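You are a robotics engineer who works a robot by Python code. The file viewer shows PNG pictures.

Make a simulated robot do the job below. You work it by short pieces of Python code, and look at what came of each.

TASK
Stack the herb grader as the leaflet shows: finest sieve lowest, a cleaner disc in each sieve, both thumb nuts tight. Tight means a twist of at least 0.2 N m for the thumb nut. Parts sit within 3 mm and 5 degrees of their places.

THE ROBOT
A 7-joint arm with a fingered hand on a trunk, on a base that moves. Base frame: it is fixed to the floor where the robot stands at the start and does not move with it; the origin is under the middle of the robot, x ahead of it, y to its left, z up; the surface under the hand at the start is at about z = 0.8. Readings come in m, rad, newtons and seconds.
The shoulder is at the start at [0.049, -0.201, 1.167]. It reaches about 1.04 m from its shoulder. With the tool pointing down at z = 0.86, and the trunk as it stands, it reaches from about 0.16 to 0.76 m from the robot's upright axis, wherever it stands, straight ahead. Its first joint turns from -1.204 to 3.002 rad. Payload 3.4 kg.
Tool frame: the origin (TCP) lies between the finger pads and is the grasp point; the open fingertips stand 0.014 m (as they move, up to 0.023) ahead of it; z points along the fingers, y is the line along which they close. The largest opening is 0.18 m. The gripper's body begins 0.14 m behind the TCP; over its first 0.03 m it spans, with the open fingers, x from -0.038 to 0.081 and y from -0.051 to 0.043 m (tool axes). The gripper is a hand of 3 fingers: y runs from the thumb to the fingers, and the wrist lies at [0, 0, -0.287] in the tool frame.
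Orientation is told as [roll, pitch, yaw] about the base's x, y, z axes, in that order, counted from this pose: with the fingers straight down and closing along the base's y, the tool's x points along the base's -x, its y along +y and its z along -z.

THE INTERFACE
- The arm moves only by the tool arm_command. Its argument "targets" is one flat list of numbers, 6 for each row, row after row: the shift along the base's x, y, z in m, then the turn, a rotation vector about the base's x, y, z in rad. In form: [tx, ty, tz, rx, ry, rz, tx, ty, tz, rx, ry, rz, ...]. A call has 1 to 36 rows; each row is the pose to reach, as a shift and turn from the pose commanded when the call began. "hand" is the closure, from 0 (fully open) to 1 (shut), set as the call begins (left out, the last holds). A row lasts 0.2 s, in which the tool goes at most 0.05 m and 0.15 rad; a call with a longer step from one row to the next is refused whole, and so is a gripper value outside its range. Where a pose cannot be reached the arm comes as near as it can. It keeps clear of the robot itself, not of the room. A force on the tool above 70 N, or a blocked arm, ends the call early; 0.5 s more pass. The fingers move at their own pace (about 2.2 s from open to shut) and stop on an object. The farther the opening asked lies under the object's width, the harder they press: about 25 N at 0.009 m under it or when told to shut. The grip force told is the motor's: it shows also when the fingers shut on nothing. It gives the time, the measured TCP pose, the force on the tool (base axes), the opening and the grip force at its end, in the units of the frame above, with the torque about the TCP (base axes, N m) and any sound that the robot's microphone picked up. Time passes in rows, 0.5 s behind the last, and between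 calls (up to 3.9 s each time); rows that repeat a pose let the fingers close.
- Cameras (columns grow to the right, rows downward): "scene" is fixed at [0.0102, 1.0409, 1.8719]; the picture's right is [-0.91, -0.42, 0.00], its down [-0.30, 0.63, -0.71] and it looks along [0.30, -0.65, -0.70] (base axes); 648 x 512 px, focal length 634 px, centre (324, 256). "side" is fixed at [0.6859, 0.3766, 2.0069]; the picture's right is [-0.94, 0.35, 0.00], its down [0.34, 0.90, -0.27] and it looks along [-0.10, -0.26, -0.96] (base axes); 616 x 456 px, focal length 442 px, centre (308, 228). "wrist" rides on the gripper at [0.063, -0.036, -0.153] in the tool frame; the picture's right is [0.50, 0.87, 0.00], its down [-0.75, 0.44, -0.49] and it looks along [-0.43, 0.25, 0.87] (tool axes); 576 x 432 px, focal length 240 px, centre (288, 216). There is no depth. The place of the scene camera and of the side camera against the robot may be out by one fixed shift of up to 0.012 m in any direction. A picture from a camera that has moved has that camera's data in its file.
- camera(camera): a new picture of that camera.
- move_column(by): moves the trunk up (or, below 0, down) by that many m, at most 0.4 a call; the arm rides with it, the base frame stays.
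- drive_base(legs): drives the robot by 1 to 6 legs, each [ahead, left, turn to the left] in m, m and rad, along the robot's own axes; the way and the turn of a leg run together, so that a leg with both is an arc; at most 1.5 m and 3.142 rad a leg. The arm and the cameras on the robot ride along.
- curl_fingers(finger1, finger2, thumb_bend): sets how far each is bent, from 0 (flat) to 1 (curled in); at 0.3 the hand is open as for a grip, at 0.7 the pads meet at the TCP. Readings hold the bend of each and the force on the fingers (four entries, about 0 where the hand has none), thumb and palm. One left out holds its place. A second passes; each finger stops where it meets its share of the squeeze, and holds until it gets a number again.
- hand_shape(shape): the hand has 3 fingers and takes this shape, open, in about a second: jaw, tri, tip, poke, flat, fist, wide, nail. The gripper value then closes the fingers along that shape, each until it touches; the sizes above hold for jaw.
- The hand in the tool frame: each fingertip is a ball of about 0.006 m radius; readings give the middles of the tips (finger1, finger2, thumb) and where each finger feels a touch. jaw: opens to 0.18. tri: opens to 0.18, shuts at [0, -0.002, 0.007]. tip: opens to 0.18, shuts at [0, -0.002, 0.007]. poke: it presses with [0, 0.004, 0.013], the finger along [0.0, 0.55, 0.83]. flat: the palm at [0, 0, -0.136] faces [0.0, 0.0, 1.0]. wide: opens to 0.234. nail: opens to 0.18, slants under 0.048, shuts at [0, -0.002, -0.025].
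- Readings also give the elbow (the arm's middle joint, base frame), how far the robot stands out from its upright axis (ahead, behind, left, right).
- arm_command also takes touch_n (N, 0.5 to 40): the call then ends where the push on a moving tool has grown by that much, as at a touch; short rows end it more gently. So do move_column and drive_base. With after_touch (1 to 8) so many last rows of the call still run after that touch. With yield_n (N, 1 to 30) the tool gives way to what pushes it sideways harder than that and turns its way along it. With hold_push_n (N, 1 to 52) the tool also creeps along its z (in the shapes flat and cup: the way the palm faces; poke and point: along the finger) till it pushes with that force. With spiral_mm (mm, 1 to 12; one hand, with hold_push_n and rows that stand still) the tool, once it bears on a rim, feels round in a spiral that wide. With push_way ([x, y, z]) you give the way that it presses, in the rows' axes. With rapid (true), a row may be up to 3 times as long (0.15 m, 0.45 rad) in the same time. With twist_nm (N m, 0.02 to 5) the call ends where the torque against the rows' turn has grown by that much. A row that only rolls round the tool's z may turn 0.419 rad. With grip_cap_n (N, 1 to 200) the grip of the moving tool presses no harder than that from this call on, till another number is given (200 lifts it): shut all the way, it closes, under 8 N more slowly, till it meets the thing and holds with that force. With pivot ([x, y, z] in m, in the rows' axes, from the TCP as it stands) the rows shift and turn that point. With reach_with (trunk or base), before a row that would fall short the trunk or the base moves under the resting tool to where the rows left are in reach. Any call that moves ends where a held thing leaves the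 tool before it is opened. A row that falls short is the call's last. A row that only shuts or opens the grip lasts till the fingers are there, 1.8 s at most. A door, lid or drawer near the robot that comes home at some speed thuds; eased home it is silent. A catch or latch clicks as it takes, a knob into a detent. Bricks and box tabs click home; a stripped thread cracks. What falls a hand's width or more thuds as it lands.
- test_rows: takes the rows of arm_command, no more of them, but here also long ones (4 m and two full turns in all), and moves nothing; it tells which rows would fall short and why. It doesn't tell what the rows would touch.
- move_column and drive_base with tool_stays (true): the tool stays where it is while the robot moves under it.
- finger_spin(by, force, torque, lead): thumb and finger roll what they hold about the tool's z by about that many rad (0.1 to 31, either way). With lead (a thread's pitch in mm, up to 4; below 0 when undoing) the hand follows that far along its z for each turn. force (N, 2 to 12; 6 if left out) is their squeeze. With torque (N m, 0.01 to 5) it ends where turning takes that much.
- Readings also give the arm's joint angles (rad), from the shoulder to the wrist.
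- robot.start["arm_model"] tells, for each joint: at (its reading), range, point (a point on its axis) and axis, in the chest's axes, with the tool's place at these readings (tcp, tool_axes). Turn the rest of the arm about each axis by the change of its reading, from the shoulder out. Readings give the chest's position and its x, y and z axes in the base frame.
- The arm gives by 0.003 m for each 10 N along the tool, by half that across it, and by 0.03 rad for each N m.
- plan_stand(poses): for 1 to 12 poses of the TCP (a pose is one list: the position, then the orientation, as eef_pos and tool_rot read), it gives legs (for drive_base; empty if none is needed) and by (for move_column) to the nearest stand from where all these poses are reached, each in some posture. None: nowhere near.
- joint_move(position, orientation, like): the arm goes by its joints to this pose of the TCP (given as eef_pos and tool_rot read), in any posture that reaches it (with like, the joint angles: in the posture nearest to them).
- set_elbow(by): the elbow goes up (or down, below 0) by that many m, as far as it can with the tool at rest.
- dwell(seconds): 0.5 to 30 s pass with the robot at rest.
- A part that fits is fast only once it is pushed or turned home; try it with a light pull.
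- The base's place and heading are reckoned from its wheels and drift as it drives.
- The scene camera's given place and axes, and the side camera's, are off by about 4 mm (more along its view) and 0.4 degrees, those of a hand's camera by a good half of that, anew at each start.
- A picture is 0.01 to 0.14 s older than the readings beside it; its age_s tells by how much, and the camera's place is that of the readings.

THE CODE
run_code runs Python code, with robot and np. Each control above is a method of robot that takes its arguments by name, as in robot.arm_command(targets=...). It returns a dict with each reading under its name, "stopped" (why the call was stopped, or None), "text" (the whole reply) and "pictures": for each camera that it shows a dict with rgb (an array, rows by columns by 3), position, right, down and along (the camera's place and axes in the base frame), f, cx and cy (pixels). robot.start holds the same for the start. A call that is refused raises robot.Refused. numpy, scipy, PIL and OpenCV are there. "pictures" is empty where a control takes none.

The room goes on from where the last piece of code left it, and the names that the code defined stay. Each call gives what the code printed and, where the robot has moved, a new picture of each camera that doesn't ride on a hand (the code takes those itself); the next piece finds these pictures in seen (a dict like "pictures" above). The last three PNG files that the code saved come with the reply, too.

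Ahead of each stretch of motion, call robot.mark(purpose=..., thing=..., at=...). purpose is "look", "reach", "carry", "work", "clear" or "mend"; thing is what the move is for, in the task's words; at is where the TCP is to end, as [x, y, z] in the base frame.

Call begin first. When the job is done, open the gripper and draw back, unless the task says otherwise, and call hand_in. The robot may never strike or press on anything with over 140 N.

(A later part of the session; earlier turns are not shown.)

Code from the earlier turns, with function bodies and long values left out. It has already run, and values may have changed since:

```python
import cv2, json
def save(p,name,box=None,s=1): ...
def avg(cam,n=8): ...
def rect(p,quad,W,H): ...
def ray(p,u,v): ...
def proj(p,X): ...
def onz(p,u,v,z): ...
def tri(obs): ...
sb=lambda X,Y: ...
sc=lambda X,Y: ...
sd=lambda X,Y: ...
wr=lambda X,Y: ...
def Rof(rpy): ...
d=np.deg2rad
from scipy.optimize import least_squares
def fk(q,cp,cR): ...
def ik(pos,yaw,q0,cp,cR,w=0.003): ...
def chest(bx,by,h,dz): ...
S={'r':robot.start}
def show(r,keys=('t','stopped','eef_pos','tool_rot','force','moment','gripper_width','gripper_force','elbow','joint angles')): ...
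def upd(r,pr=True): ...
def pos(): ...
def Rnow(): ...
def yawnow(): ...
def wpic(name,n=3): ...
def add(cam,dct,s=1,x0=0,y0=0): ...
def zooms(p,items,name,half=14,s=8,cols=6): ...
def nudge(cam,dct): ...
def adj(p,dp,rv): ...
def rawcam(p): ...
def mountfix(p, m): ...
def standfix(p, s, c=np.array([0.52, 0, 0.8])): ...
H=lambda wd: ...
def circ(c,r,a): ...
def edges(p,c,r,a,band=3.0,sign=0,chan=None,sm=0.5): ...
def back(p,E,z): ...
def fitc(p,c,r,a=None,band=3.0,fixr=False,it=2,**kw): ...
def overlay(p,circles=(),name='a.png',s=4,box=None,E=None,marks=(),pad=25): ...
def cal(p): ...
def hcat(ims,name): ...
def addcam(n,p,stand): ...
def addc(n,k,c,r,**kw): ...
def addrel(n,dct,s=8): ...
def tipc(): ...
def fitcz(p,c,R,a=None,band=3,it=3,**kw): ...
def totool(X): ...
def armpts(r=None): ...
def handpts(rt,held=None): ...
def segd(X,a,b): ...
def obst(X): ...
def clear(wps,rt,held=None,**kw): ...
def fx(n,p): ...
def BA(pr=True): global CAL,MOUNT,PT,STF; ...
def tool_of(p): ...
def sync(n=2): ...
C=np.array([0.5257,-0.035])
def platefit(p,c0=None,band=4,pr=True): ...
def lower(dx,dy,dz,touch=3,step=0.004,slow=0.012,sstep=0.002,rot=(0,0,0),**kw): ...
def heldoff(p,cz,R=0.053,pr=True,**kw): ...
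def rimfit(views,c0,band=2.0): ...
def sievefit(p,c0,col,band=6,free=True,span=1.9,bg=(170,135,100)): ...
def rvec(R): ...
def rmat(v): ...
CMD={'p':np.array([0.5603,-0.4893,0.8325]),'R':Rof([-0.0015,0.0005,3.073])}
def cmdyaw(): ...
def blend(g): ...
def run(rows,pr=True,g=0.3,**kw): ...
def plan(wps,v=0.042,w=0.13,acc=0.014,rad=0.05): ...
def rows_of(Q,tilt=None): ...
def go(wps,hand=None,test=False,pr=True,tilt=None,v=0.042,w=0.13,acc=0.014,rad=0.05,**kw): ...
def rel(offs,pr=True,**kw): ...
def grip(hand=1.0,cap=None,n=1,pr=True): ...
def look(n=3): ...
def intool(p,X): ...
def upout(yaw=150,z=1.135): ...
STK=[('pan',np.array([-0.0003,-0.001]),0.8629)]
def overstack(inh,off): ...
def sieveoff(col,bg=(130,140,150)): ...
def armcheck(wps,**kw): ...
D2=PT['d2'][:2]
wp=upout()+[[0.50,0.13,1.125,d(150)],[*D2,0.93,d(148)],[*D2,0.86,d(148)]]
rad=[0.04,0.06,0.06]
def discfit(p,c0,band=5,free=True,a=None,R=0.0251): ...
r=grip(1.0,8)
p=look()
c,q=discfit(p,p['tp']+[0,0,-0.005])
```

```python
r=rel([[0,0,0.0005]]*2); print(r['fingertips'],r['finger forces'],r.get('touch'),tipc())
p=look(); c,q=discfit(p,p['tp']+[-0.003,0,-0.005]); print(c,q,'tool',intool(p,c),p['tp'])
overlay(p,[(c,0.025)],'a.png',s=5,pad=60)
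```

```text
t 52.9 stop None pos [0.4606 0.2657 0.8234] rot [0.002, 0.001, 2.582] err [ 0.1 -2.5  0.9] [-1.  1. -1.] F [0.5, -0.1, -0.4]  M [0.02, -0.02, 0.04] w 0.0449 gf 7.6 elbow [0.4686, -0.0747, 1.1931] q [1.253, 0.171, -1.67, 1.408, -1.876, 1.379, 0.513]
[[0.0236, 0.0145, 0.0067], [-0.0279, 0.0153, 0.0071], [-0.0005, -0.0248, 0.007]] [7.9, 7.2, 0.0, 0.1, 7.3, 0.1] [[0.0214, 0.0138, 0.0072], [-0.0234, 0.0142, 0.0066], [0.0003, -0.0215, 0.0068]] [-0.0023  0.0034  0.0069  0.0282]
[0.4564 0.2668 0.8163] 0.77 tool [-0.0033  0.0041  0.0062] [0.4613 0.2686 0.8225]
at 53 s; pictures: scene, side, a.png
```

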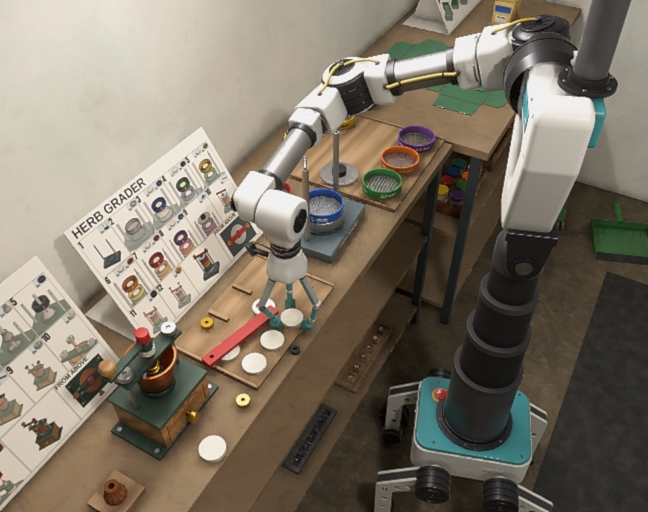

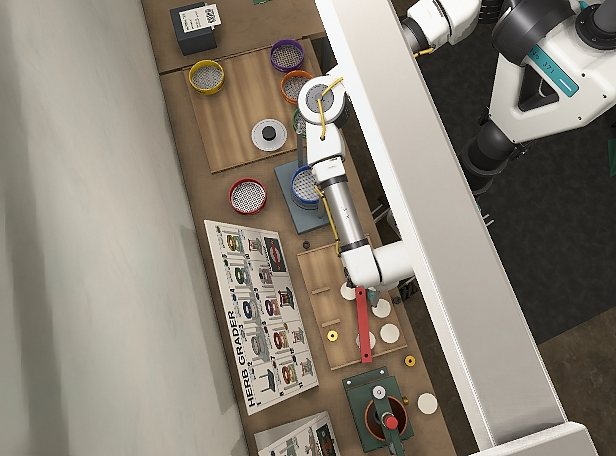

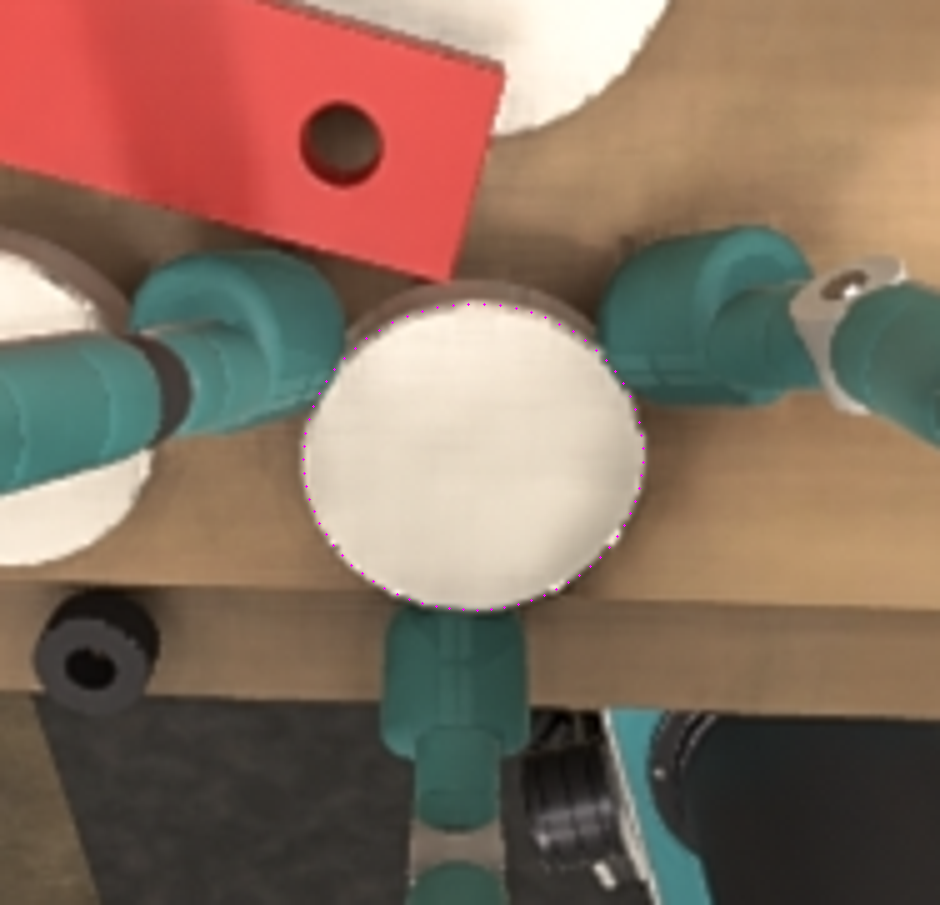

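```python
def planegrid(p,th,name,box,s=7):
    im=overlay(p,[],None,s=s,box=box); u=np.array([np.cos(d(th)),np.sin(d(th)),0])
    T=lambda X:tuple(np.round((proj(p,p['tp']+p['tR']@X)-box[:2])*s).astype(int).tolist())
    for r_ in np.arange(0.02,0.081,0.01):
        cv2.line(im,T(u*r_+[0,0,0.014]),T(u*r_+[0,0,-0.05]),(255,255,0),1); cv2.putText(im,'%d'%round(r_*1000),T(u*r_+[0,0,0.016]),0,0.45,(255,255,0),1)
    for z in np.arange(0.01,-0.051,-0.01):
        cv2.line(im,T(u*0.02+[0,0,z]),T(u*0.08+[0,0,z]),(255,0,255),1); cv2.putText(im,'%d'%round(z*1000),T(u*0.018+[0,0,z]),0,0.45,(255,0,255),1)
    save(im,name)
planegrid(p,30,'a.png',(295,110,475,240))
Sx=fx('S',avg('scene')); Sx['tp']=p['tp']; Sx['tR']=p['tR']
planegrid(Sx,150,'b.png',(265,270,335,340),s=14)
```

```text
at 53 s; pictures: a.png, b.png
```

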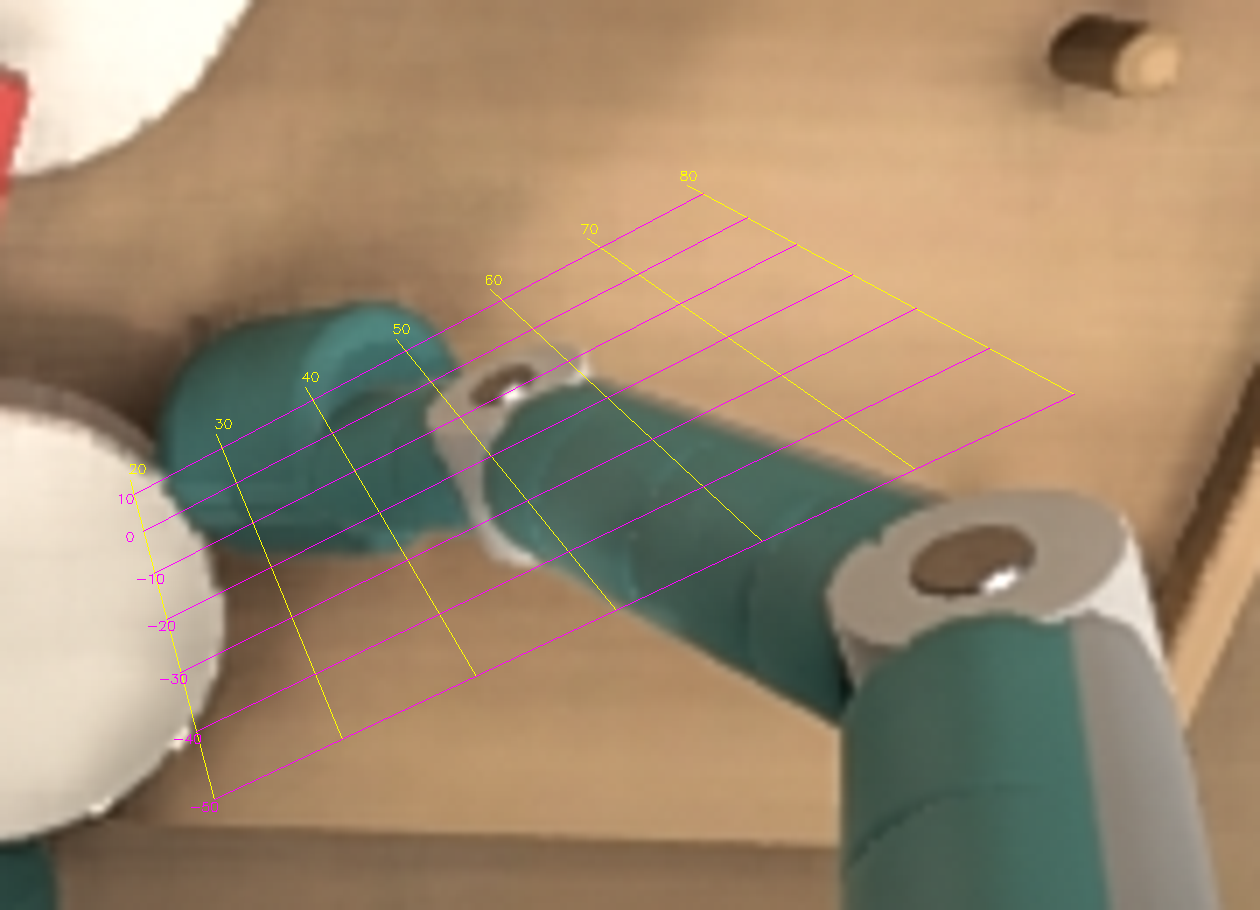

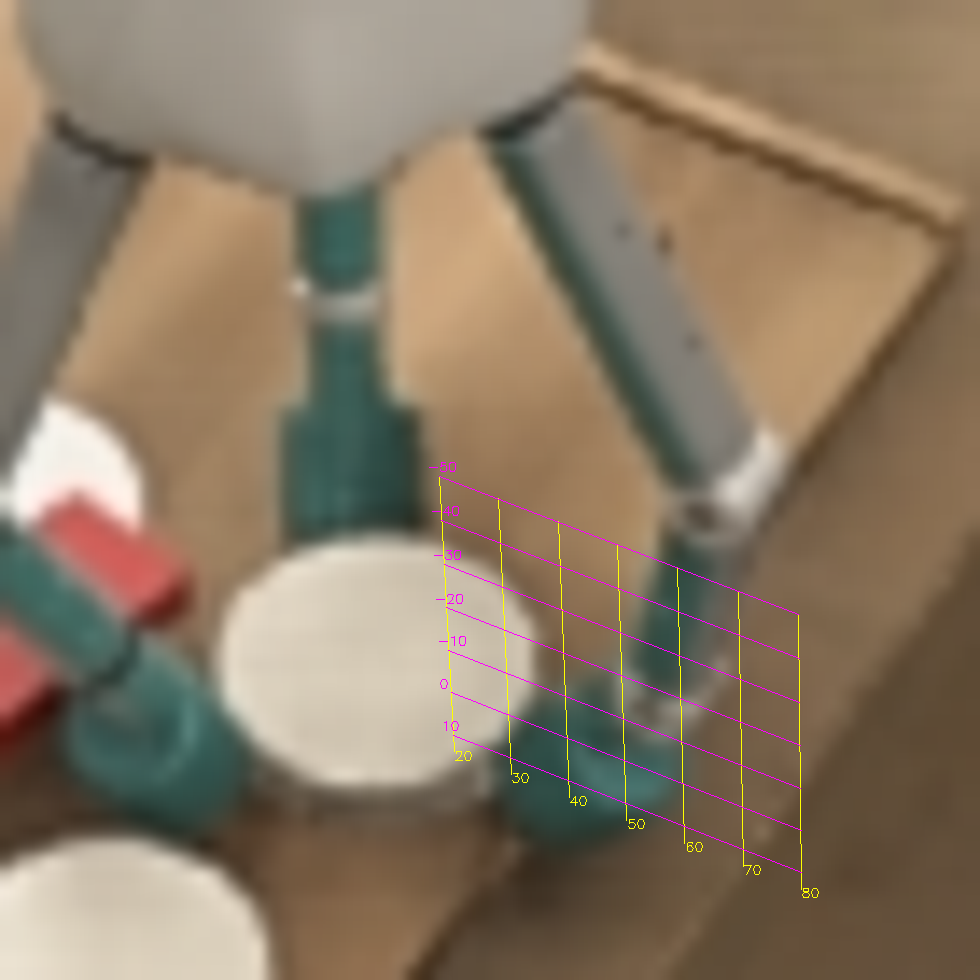

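```python
inhD=np.array([-0.0025,0.0036,0.005])
T=overstack(inhD,STK[-1][1]*0.5); print(T)
p0=CMD['p']
wp=[[p0[0],p0[1],0.90,d(148)],[0.49,0.13,1.115,d(150)],[*T,1.13,d(150)],[*T,0.908,d(150)]]
rad=[0.05,0.06,0.045]
m=clear(wp,0.03,'disc',rad=rad); assert m>0.014 and go(wp,test=True,rad=rad)
robot.mark(purpose='carry',thing='cleaner disc',at=[*T,0.884])
r=go(wp,rad=rad); print(r['fingertips'],r['finger forces'],tipc())
def discoff(col,zin=0.005,show=True):
    p=look(); cs,qs=sievefit(p,[*(C+STK[-1][1]),STK[-1][2]],col,bg=(130,140,150),band=3)
    c,q=discfit(p,p['tp']+p['tR']@np.r_[tipc()[:2],zin],band=4)
    print('sieve',cs,qs,'disc',c,q,'tool',intool(p,c),'OFF',c[:2]-cs[:2])
    if show: overlay(p,[(c,0.025),(cs,0.053),(cs,0.0497)],'a.png',s=5,pad=30)
    return p,c,cs
p,c,cs=discoff('blue')
```

```text
[ 0.5287 -0.0334]
20 rows {'rod1top': (0.028, [0.53, -0.03, 0.98]), 'rod2top': (0.025, [0.53, -0.03, 0.91])}
20 every row is in reach
t 57.4 stop None pos [ 0.5279 -0.0343  0.9078] rot [0.004, 0.0, 2.62] err [-0.8 -0.9 -0.2] [-3.  2.  2.] F [0.7, 0.3, 0.3]  M [0.0, -0.01, 0.0] w 0.0443 gf 7.8 elbow [0.4121, -0.3593, 1.2551] q [1.314, 0.962, -1.545, 1.874, -1.785, 1.442, 0.117]
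[[0.0249, 0.0144, 0.0072], [-0.0264, 0.0156, 0.0066], [-0.0005, -0.0248, 0.007]] [7.8, 7.0, 0.0, 0.1, 7.0, 0.2] [-0.001   0.0034  0.0069  0.0282]
sieve [ 0.5254 -0.0364  0.8883] 1.0 disc [ 0.524  -0.0351  0.901 ] 0.78 tool [-0.0027  0.0036  0.0056] OFF [-0.0014  0.0014]
at 57 s; pictures: scene, side, a.png
```

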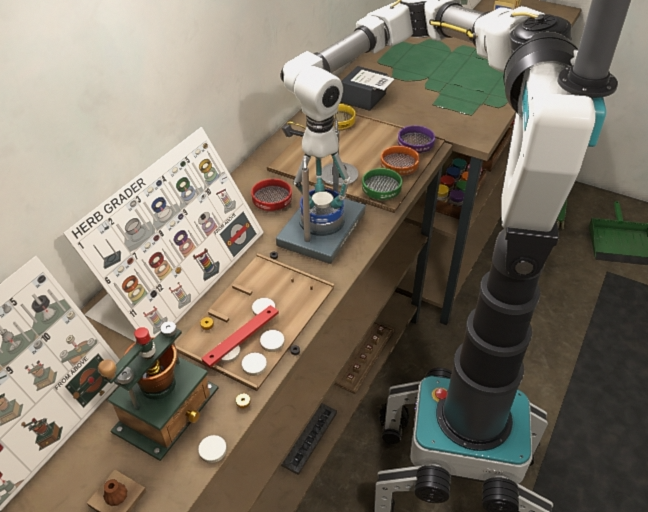

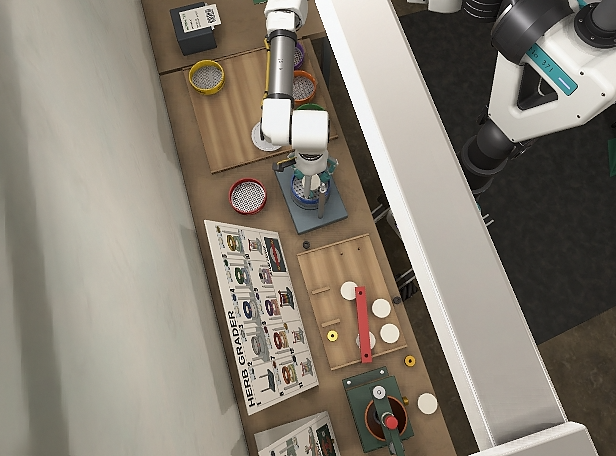

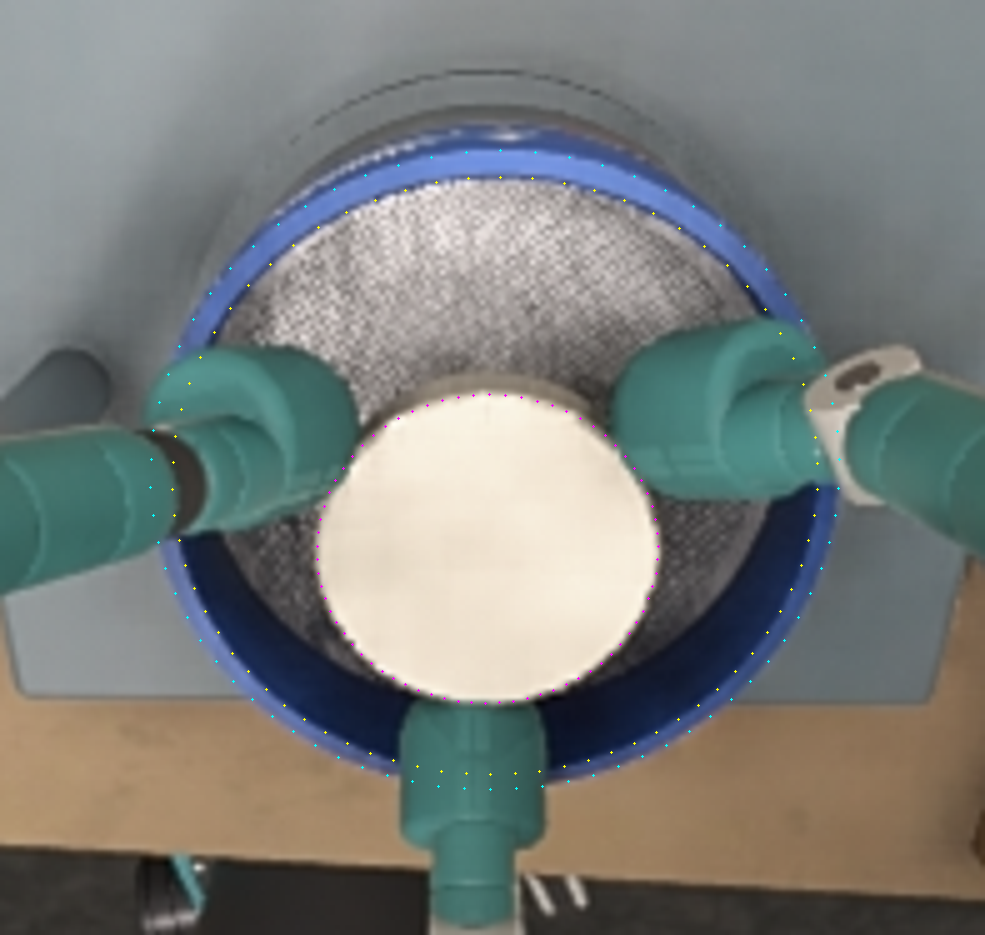

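```python
r=lower(0.001,-0.0006,0.028,touch=2.0,step=0.003,slow=0.02); print(r['fingertips'],r['finger forces'],r.get('touch'))
p,c,cs=discoff('blue')
save(avg('scene',4),'b.png',(280,160,370,250),9)
```

```text
t 60.5 stop stopped in row 13: the force on the tool changed by as much  pos [ 0.5293 -0.0351  0.884 ] rot [0.004, 0.0, 2.62] err [-0.2 -0.9  0. ] [-2.  1.  1.] F [0.9, -0.7, -1.1]  M [0.0, -0.04, 0.0] w 0.0443 gf 8.5 elbow [0.412, -0.3575, 1.2454] q [1.278, 0.953, -1.557, 1.843, -1.815, 1.405, 0.105]
[[0.0249, 0.0144, 0.0072], [-0.0261, 0.0157, 0.0069], [-0.0005, -0.0248, 0.007]] [7.7, 6.9, 0.0, 0.0, 7.1, 0.0] [[0.0208, 0.012, 0.0067], [-0.024, 0.0138, 0.0069], [0.0006, -0.022, 0.0067]]
sieve [ 0.5235 -0.0367  0.8897] 0.99 disc [ 0.5245 -0.0366  0.8779] 0.69 tool [-0.0028  0.0037  0.0061] OFF [0.001  0.0001]
at 60 s; pictures: scene, side, a.png, b.png
```

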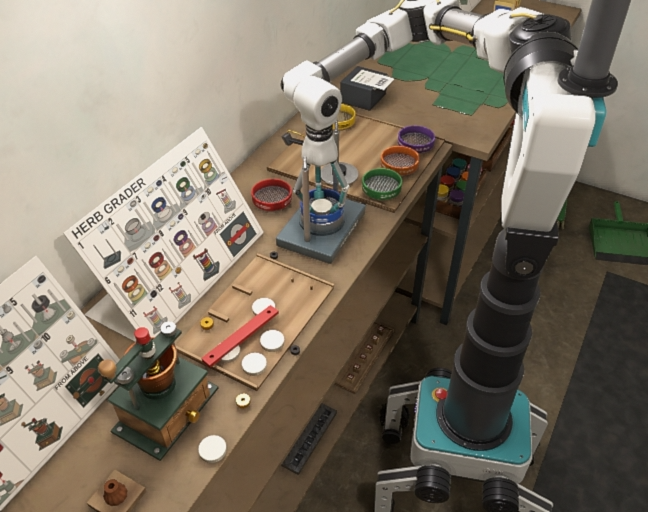

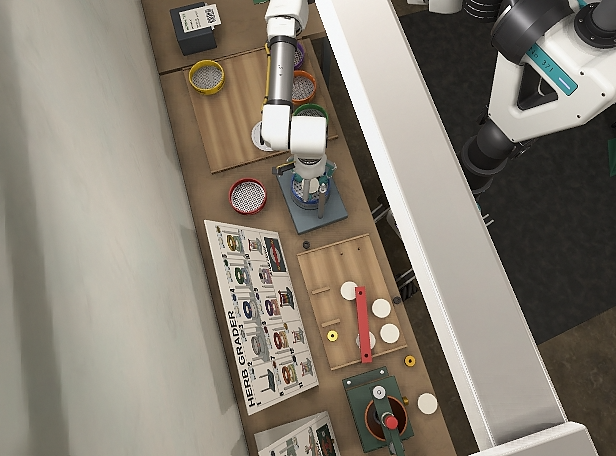

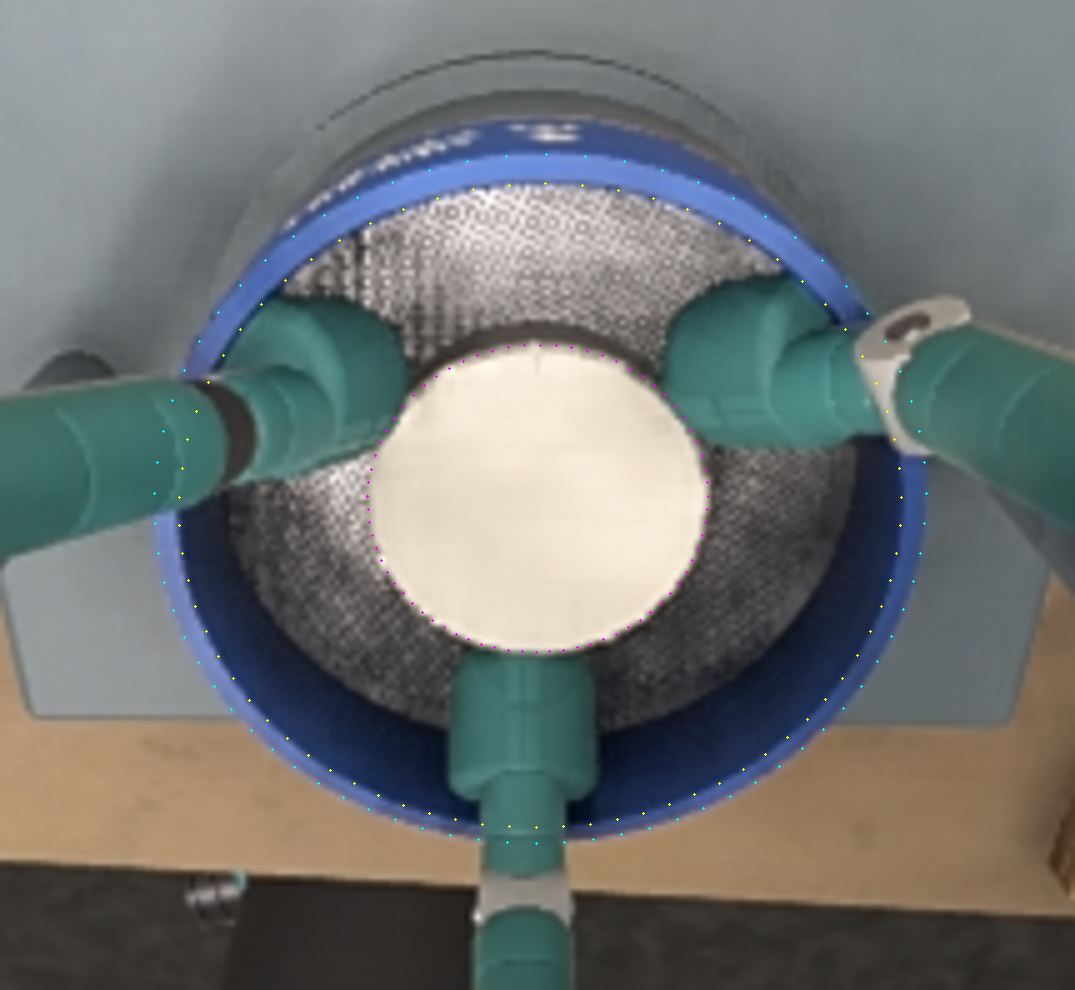

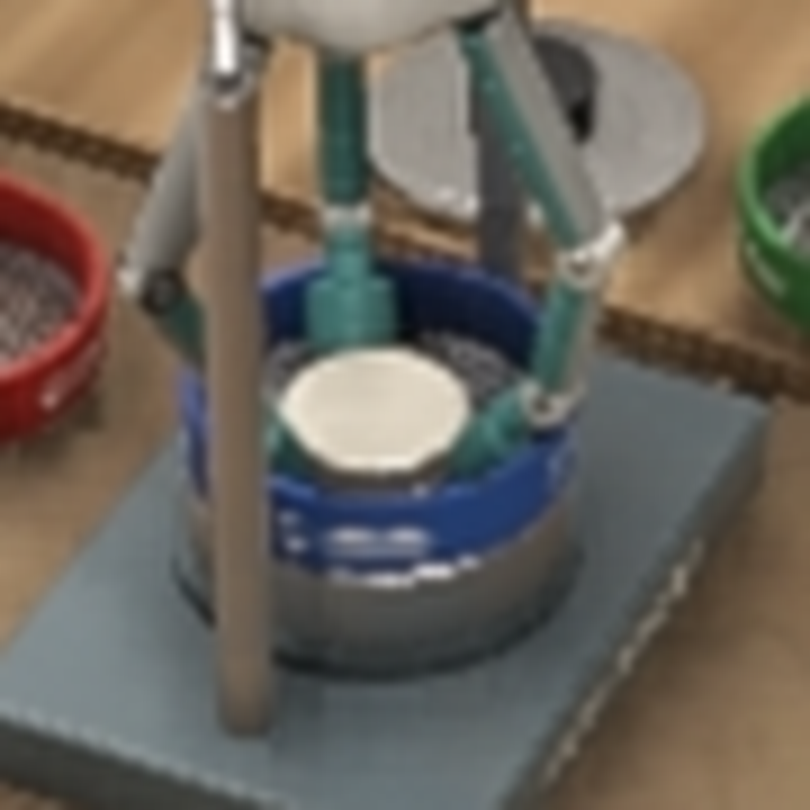

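```python
def tipr(): return np.linalg.norm(np.array(S['r']['fingertips'])[:,:2],axis=1)
def ease(dr):
    b=0.3+(0.096-(tipr()+dr))/0.225
    r=upd(robot.curl_fingers(finger1=float(b[0]),finger2=float(b[1]),thumb_bend=float(b[2])),False)
    print(b,r['stopped'],pos(),r['force'],tipr(),r['finger forces'],r.get('touch')); return r
robot.mark(purpose='clear',thing='cleaner disc',at=[0.529,-0.035,1.12])
print(tipr()); r=ease(0.0035)
p,c,cs=discoff('blue')
```

```text
[0.0288 0.0305 0.0248]
[0.5833 0.5757 0.6009] None [ 0.5301 -0.0349  0.8845] [-1.4, 1.8, 2.4] [0.0336 0.0339 0.0273] [2.9, 1.9, 0.0, 0.0, 0.0, 0.1] [[0.0452, 0.0245, -0.0067], [-0.0464, 0.0258, -0.0064], None]
sieve [ 0.524  -0.0373  0.8884] 0.98 disc [ 0.5251 -0.0361  0.8764] 0.68 tool [-0.0021  0.0043  0.0075] OFF [0.0011 0.0012]
at 61 s; pictures: scene, side, a.png
```

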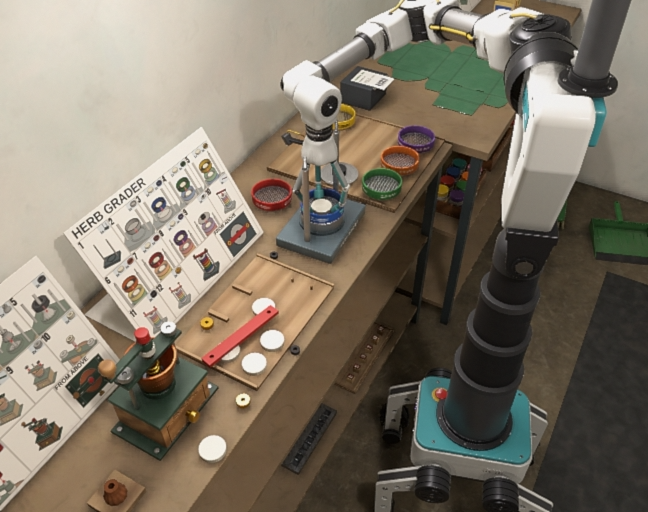

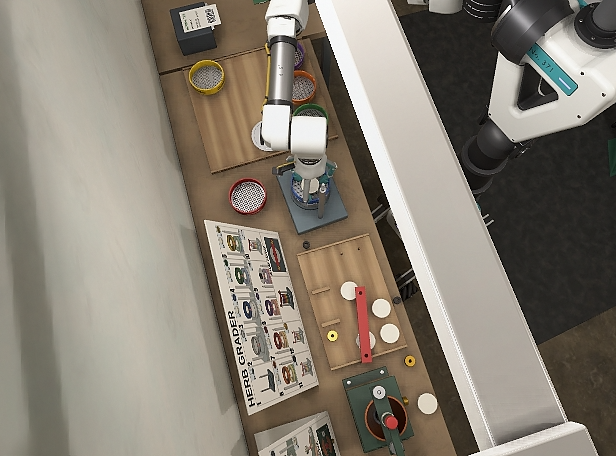

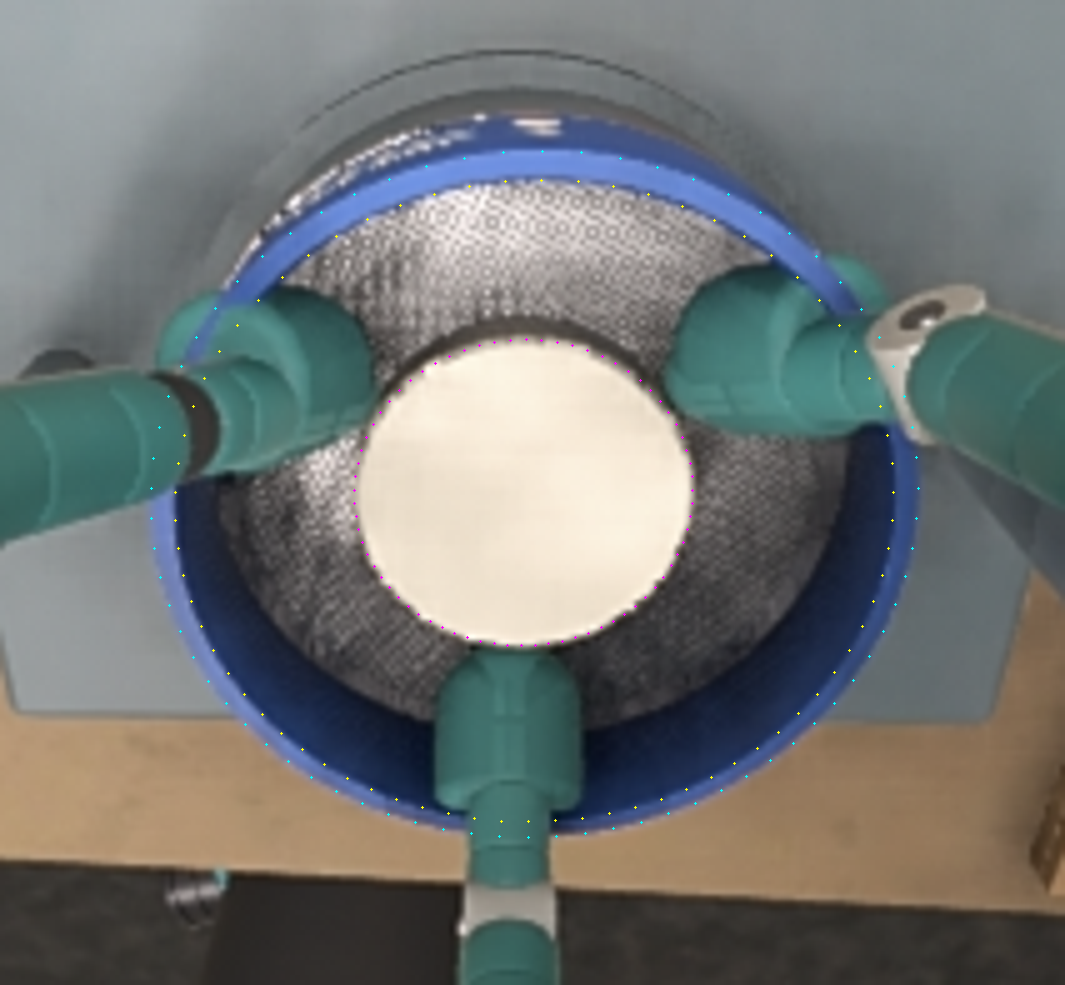

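```python
G=np.array([0.4452,-0.243])
wp=upout(z=1.125)+[[0.47,-0.17,1.11,d(150)],[*G,1.0,d(150)],[*G,0.92,d(150)]]
rad=[0.04,0.04,0.05]
m=clear(wp,0.034,rad=rad); assert m>0.014 and go(wp,test=True,rad=rad)
robot.mark(purpose='reach',thing='green sieve (1.4 mm)',at=[*G,0.8335])
r=go(wp,rad=rad); print(tipr())
p=look(); c,q=sievefit(p,[*G,0.8372],'green'); print(c,q,c-p['tp'])
overlay(p,[(c,0.053),(c,0.0497)],'a.png',s=2,box=(0,0,576,432))
Dn=fx('D',avg('side',4)); Sn=fx('S',avg('scene',4))
hcat([overlay(Dn,[(np.r_[C,0.878],0.025),(np.r_[C,0.889],0.053)],None,s=10,pad=8),overlay(Sn,[(np.r_[C,0.878],0.025),(np.r_[C,0.889],0.053)],None,s=10,pad=12)],'b.png')
```

```text
18 rows {'rod1top': (0.026, [0.48, -0.15, 1.11]), 'rod2top': (0.026, [0.53, -0.03, 0.98])}
18 every row is in reach
t 62.4 stop stopped in row 3: the held thing left the tool; the commande pos [ 0.5319 -0.0358  0.8988] rot [0.004, 0.0, 2.62] err [0. 0. 0.] [0. 0. 0.] F [-0.5, -0.5, 0.0]  M [0.0, 0.01, -0.01] w 0.0389 gf 0.1 elbow [0.4071, -0.3577, 1.2477] q [1.288, 0.96, -1.532, 1.857, -1.798, 1.435, 0.103]
  ! stopped in row 3: the held thing left the tool; the commanded pose is now the measured one
[0.0336 0.0348 0.0297]
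[ 0.4445 -0.2447  0.836 ] 0.98 [-0.0866 -0.209  -0.0623]
at 62 s; pictures: scene, side, a.png, b.png
```

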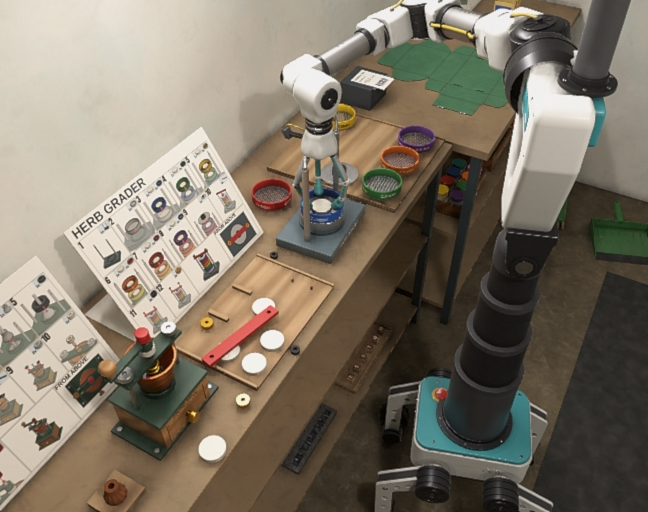

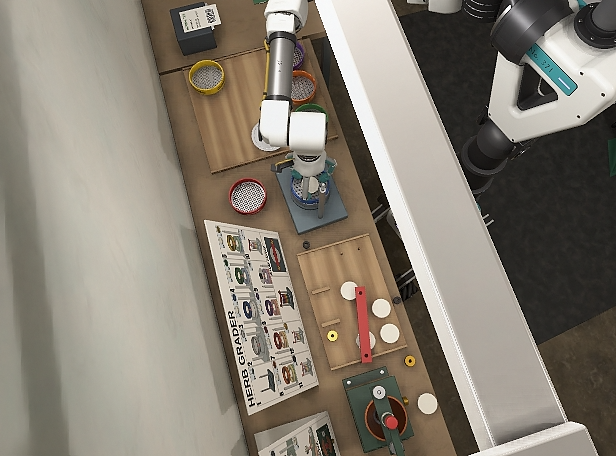

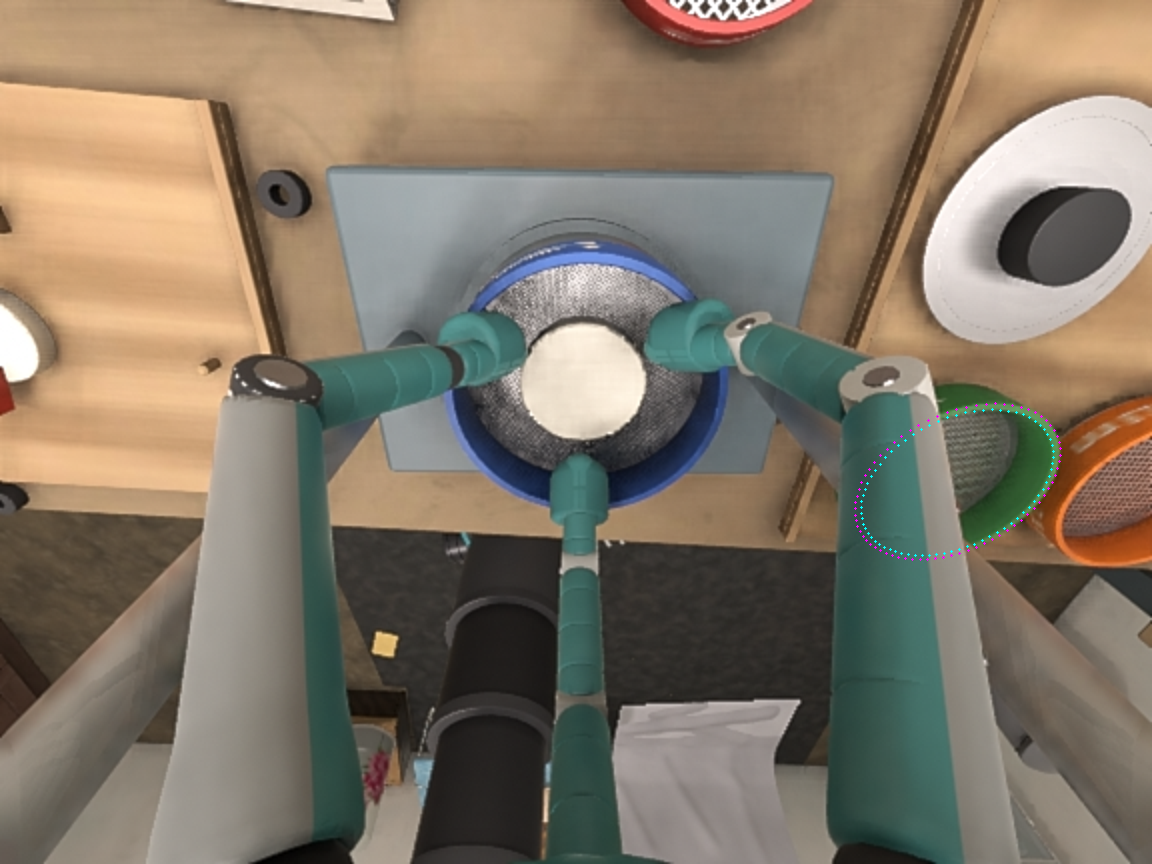

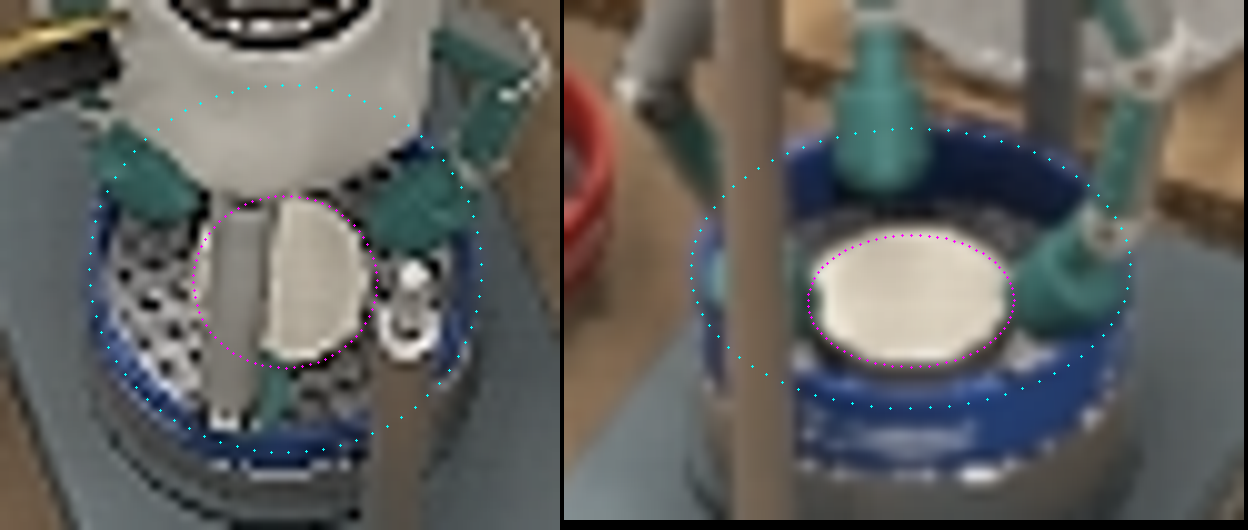

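```python
def stackcheck(col,disc=True,p=None):
    p=p or look(); e=platefit(p,pr=False)
    pc=C+np.array([(e[0]+e[1])/2 if not np.isnan(e[1]) else e[0]-0.0753,(e[2]+e[3])/2])
    cs,qs=sievefit(p,[*(pc+STK[-1][1]),STK[-1][2]],col,bg=(130,140,150),band=3)
    print('plate',pc,'sieve',cs,qs,'off',cs[:2]-pc)
    if disc:
        c,q=discfit(p,[*cs[:2],cs[2]-0.0115],band=5,free=False); c2,q2=discfit(p,c)
        print('disc',c,q,c2,q2,'off sieve',c[:2]-cs[:2],'off axis',c[:2]-pc)
    return p,cs,pc
p,cs,pc=stackcheck('blue',p=p); STK[-1]=('blue',cs[:2]-pc,0.8892)
wp=upout(z=1.125)+[[0.47,-0.17,1.11,d(150)],[*G,1.0,d(150)],[*G,0.92,d(150)]]
m=clear(wp,0.034,rad=rad); assert m>0.014
r=go(wp,rad=rad); print(tipr())
p=look(); c,q=sievefit(p,[*G,0.8372],'green'); print(c,q,c-p['tp'])
overlay(p,[(c,0.053),(c,0.0497)],'a.png',s=2,box=(0,0,576,432))
```

```text
plate [ 0.5255 -0.0358] sieve [ 0.5251 -0.0379  0.8886] 1.0 off [-0.0004 -0.0021]
disc [ 0.5264 -0.0369  0.8771] 0.69 [ 0.5261 -0.037   0.8763] 0.72 off sieve [0.0012 0.001 ] off axis [ 0.0009 -0.0012]
17 rows {'rod1top': (0.025, [0.48, -0.15, 1.11]), 'rod2top': (0.028, [0.53, -0.04, 0.9])}
t 66.3 stop None pos [ 0.4412 -0.2437  0.9195] rot [0.002, 0.002, 2.619] err [-4.  -0.7 -0.5] [-3. -1.  1.] F [0.2, 0.1, 0.0]  M [0.0, 0.02, -0.03] w 0.039 gf 0.0 elbow [0.2235, -0.4996, 1.3157] q [1.194, 1.606, -1.51, 2.136, -1.752, 1.293, -0.25]
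[0.0336 0.0358 0.0297]
[ 0.4459 -0.2427  0.8352] 0.95 [ 0.0045  0.0006 -0.0825]
at 66 s; pictures: scene, side, a.png
```

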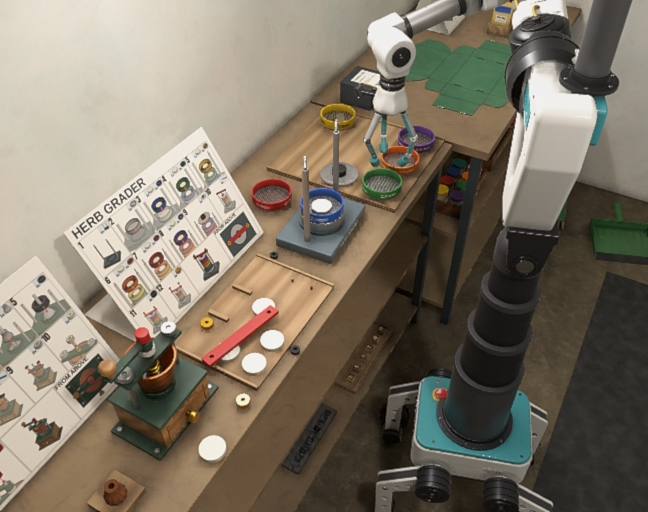

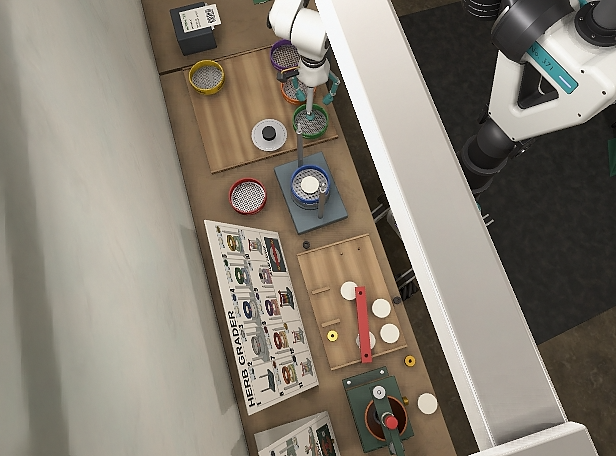

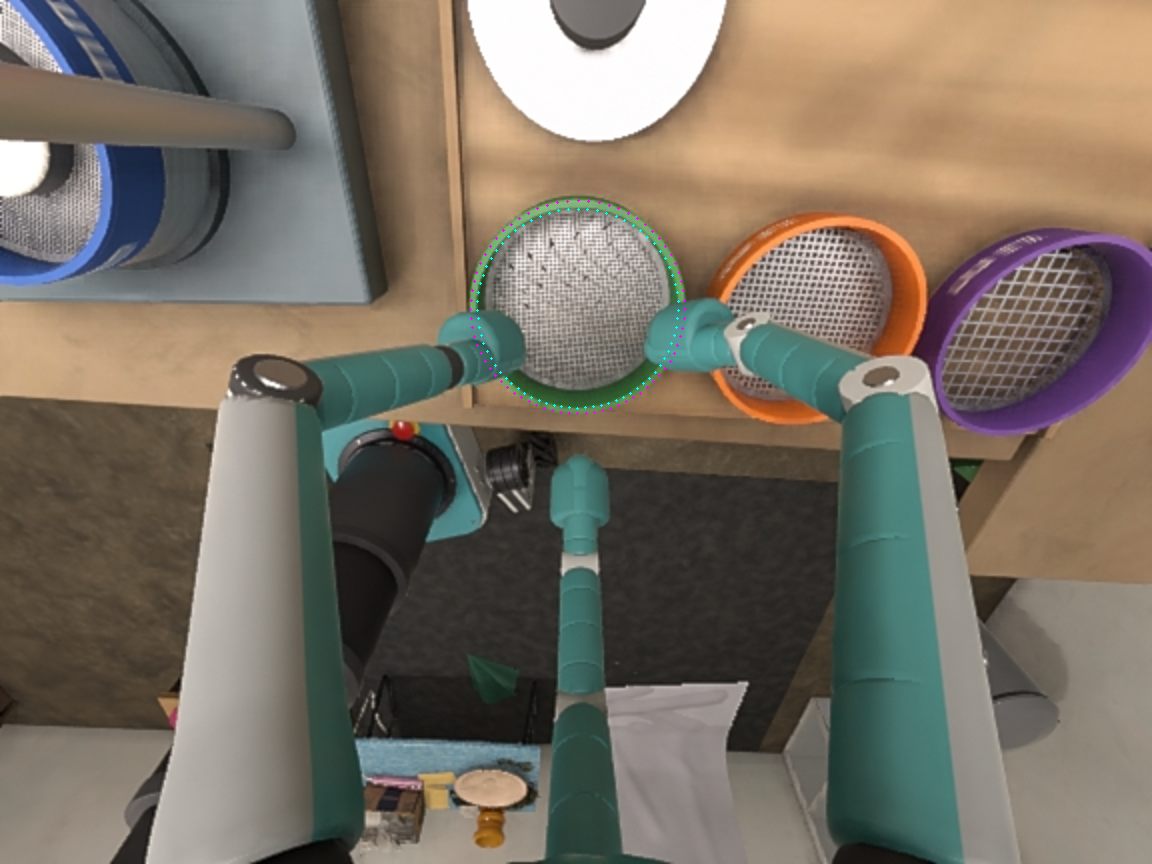

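```python
CMD['p']=(pos()+p['tp'])/2+[0.0003,0,0]
def takesieve(col,c,yaw,z=0.833,v=0.016,hand=H(0.124)):
    r=go([[c[0],c[1],z,d(yaw)]],v=v,acc=0.012,hand=hand)
    assert r['stopped'] is None and np.linalg.norm(r['force'])<3.5
    r=grip(1.0,8,n=2)
    p=look(); c,q=sievefit(p,p['tp']+p['tR']@np.r_[tipc()[:2]-[0.001,0],-0.005],col); t=intool(p,c); print(c,q,'tool',t)
    overlay(p,[(c,0.053),(c,0.0497)],'a.png',s=3,pad=60); return t
inh=takesieve('green',[0.4462,-0.2428],150)
```

```text
t 68.0 stop None pos [ 0.4479 -0.2436  0.8338] rot [0.002, 0.002, 2.619] err [ 1.7 -0.8  0.8] [-3. -1.  1.] F [-0.7, 0.7, -0.4]  M [0.0, 0.01, 0.0] w 0.1241 gf 0.0 elbow [0.2487, -0.4873, 1.2893] q [1.066, 1.503, -1.587, 2.014, -1.864, 1.117, -0.225]
t 69.8 stop None pos [ 0.448  -0.2434  0.8338] rot [0.0, 0.004, 2.619] err [ 1.3 -0.4  0.6] [-1. -3.  1.] F [0.4, -0.6, -0.1] [0.19, 0.02, 0.14] M [-0.02, 0.01, 0.0] w 0.0972 gf 8.2 elbow [0.2487, -0.4873, 1.2893] q [1.066, 1.503, -1.587, 2.016, -1.864, 1.117, -0.223]
tips [[0.048, 0.0282, 0.0063], [-0.0493, 0.0294, 0.007], [0.0004, -0.0529, 0.0071]] [6.6, 6.9, 0.0, 0.1, 7.3, 0.1] centre [-0.001   0.0024  0.0068  0.0553]
[ 0.4446 -0.2459  0.8376] 0.83 tool [-0.0019  0.0031 -0.0037]
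at 70 s; pictures: scene, side, a.png
```

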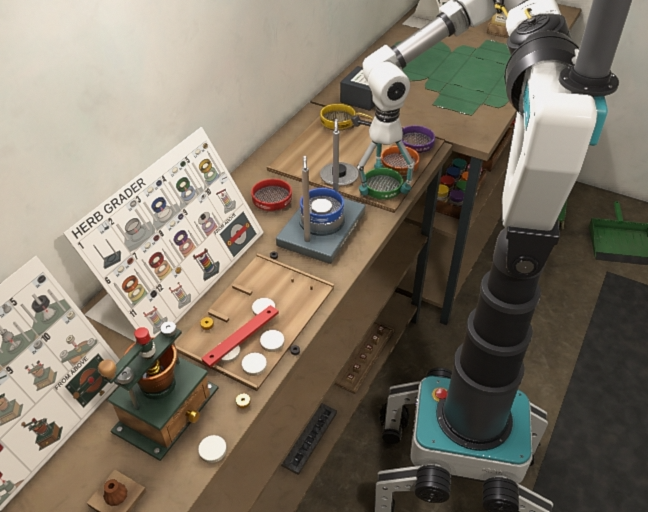

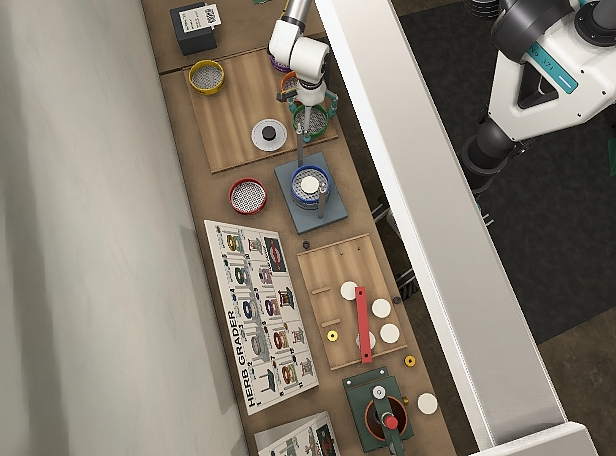

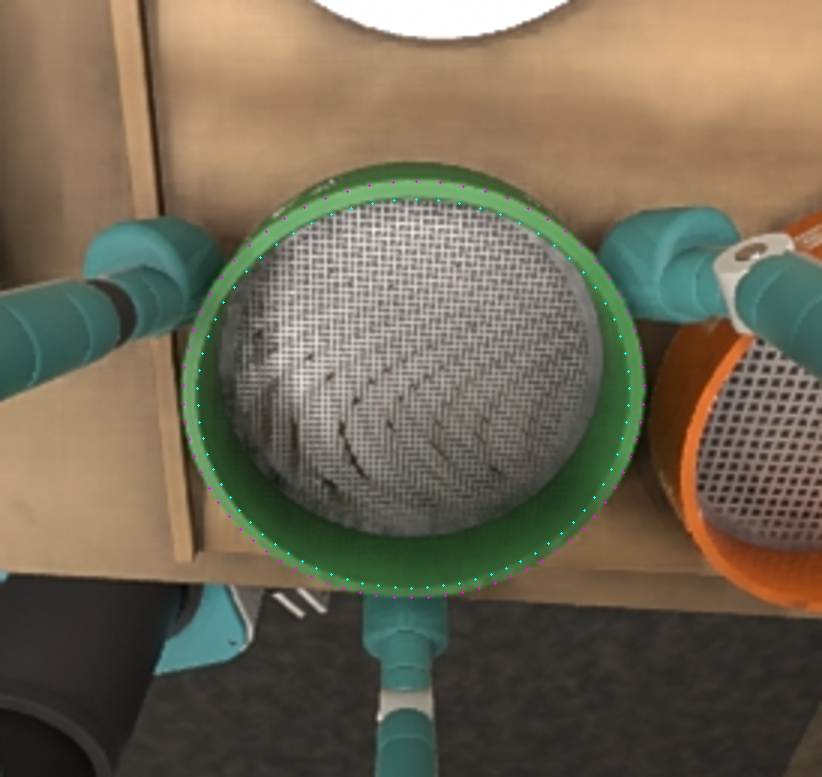

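```python
def tgt():
    o=STK[-1][1]; n=np.linalg.norm(o); return o*max(0,1-0.0006/max(n,1e-9))
T=overstack(inh,tgt()); zs=STK[-1][2]+0.026+inh[2]; print(T,zs,tgt())
p0=CMD['p']
wp=[[p0[0],p0[1],1.0,d(150)],[0.455,-0.19,1.14,d(150)],[*T,1.155,d(150)],[*T,zs+0.014,d(150)]]
rad=[0.05,0.05,0.045]
m=clear(wp,0.056,'sieve',rad=rad); assert m>0.014 and go(wp,test=True,rad=rad)
robot.mark(purpose='carry',thing='green sieve (1.4 mm)',at=[*T,zs])
r=go(wp,rad=rad)
p,c,pc=sieveoff('green'); overlay(p,[(c,0.053),(np.r_[pc+STK[-1][1],STK[-1][2]],0.053)],'a.png',s=4,pad=40)
print('corr',0.6*(tgt()-(c[:2]-pc))+[0,0.0004])
```

```text
[ 0.5281 -0.0346] 0.9115401834608381 [-0.0003 -0.0015]
20 rows {'rod1top': (0.02, [0.53, -0.03, 0.93]), 'rod2top': (0.018, [0.53, -0.03, 1.05])}
20 every row is in reach
t 74.2 stop None pos [ 0.529  -0.0323  0.9244] rot [0.002, 0.002, 2.619] err [ 0.9  2.3 -1.1] [-3. -1.  1.] F [0.3, -0.4, 0.1]  M [-0.01, -0.03, 0.04] w 0.097 gf 8.2 elbow [0.4068, -0.3581, 1.2433] q [1.25, 0.963, -1.426, 1.885, -1.799, 1.513, 0.108]
edges [ 0.075  -0.076   0.1048 -0.106 ] plate [ 0.5252 -0.0356] part [ 0.5257 -0.0341  0.9283] 0.92 tool [-0.0015  0.0027 -0.0036] OFF [0.0005 0.0015]
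corr [-0.0005 -0.0014]
at 74 s; pictures: scene, side, a.png
```

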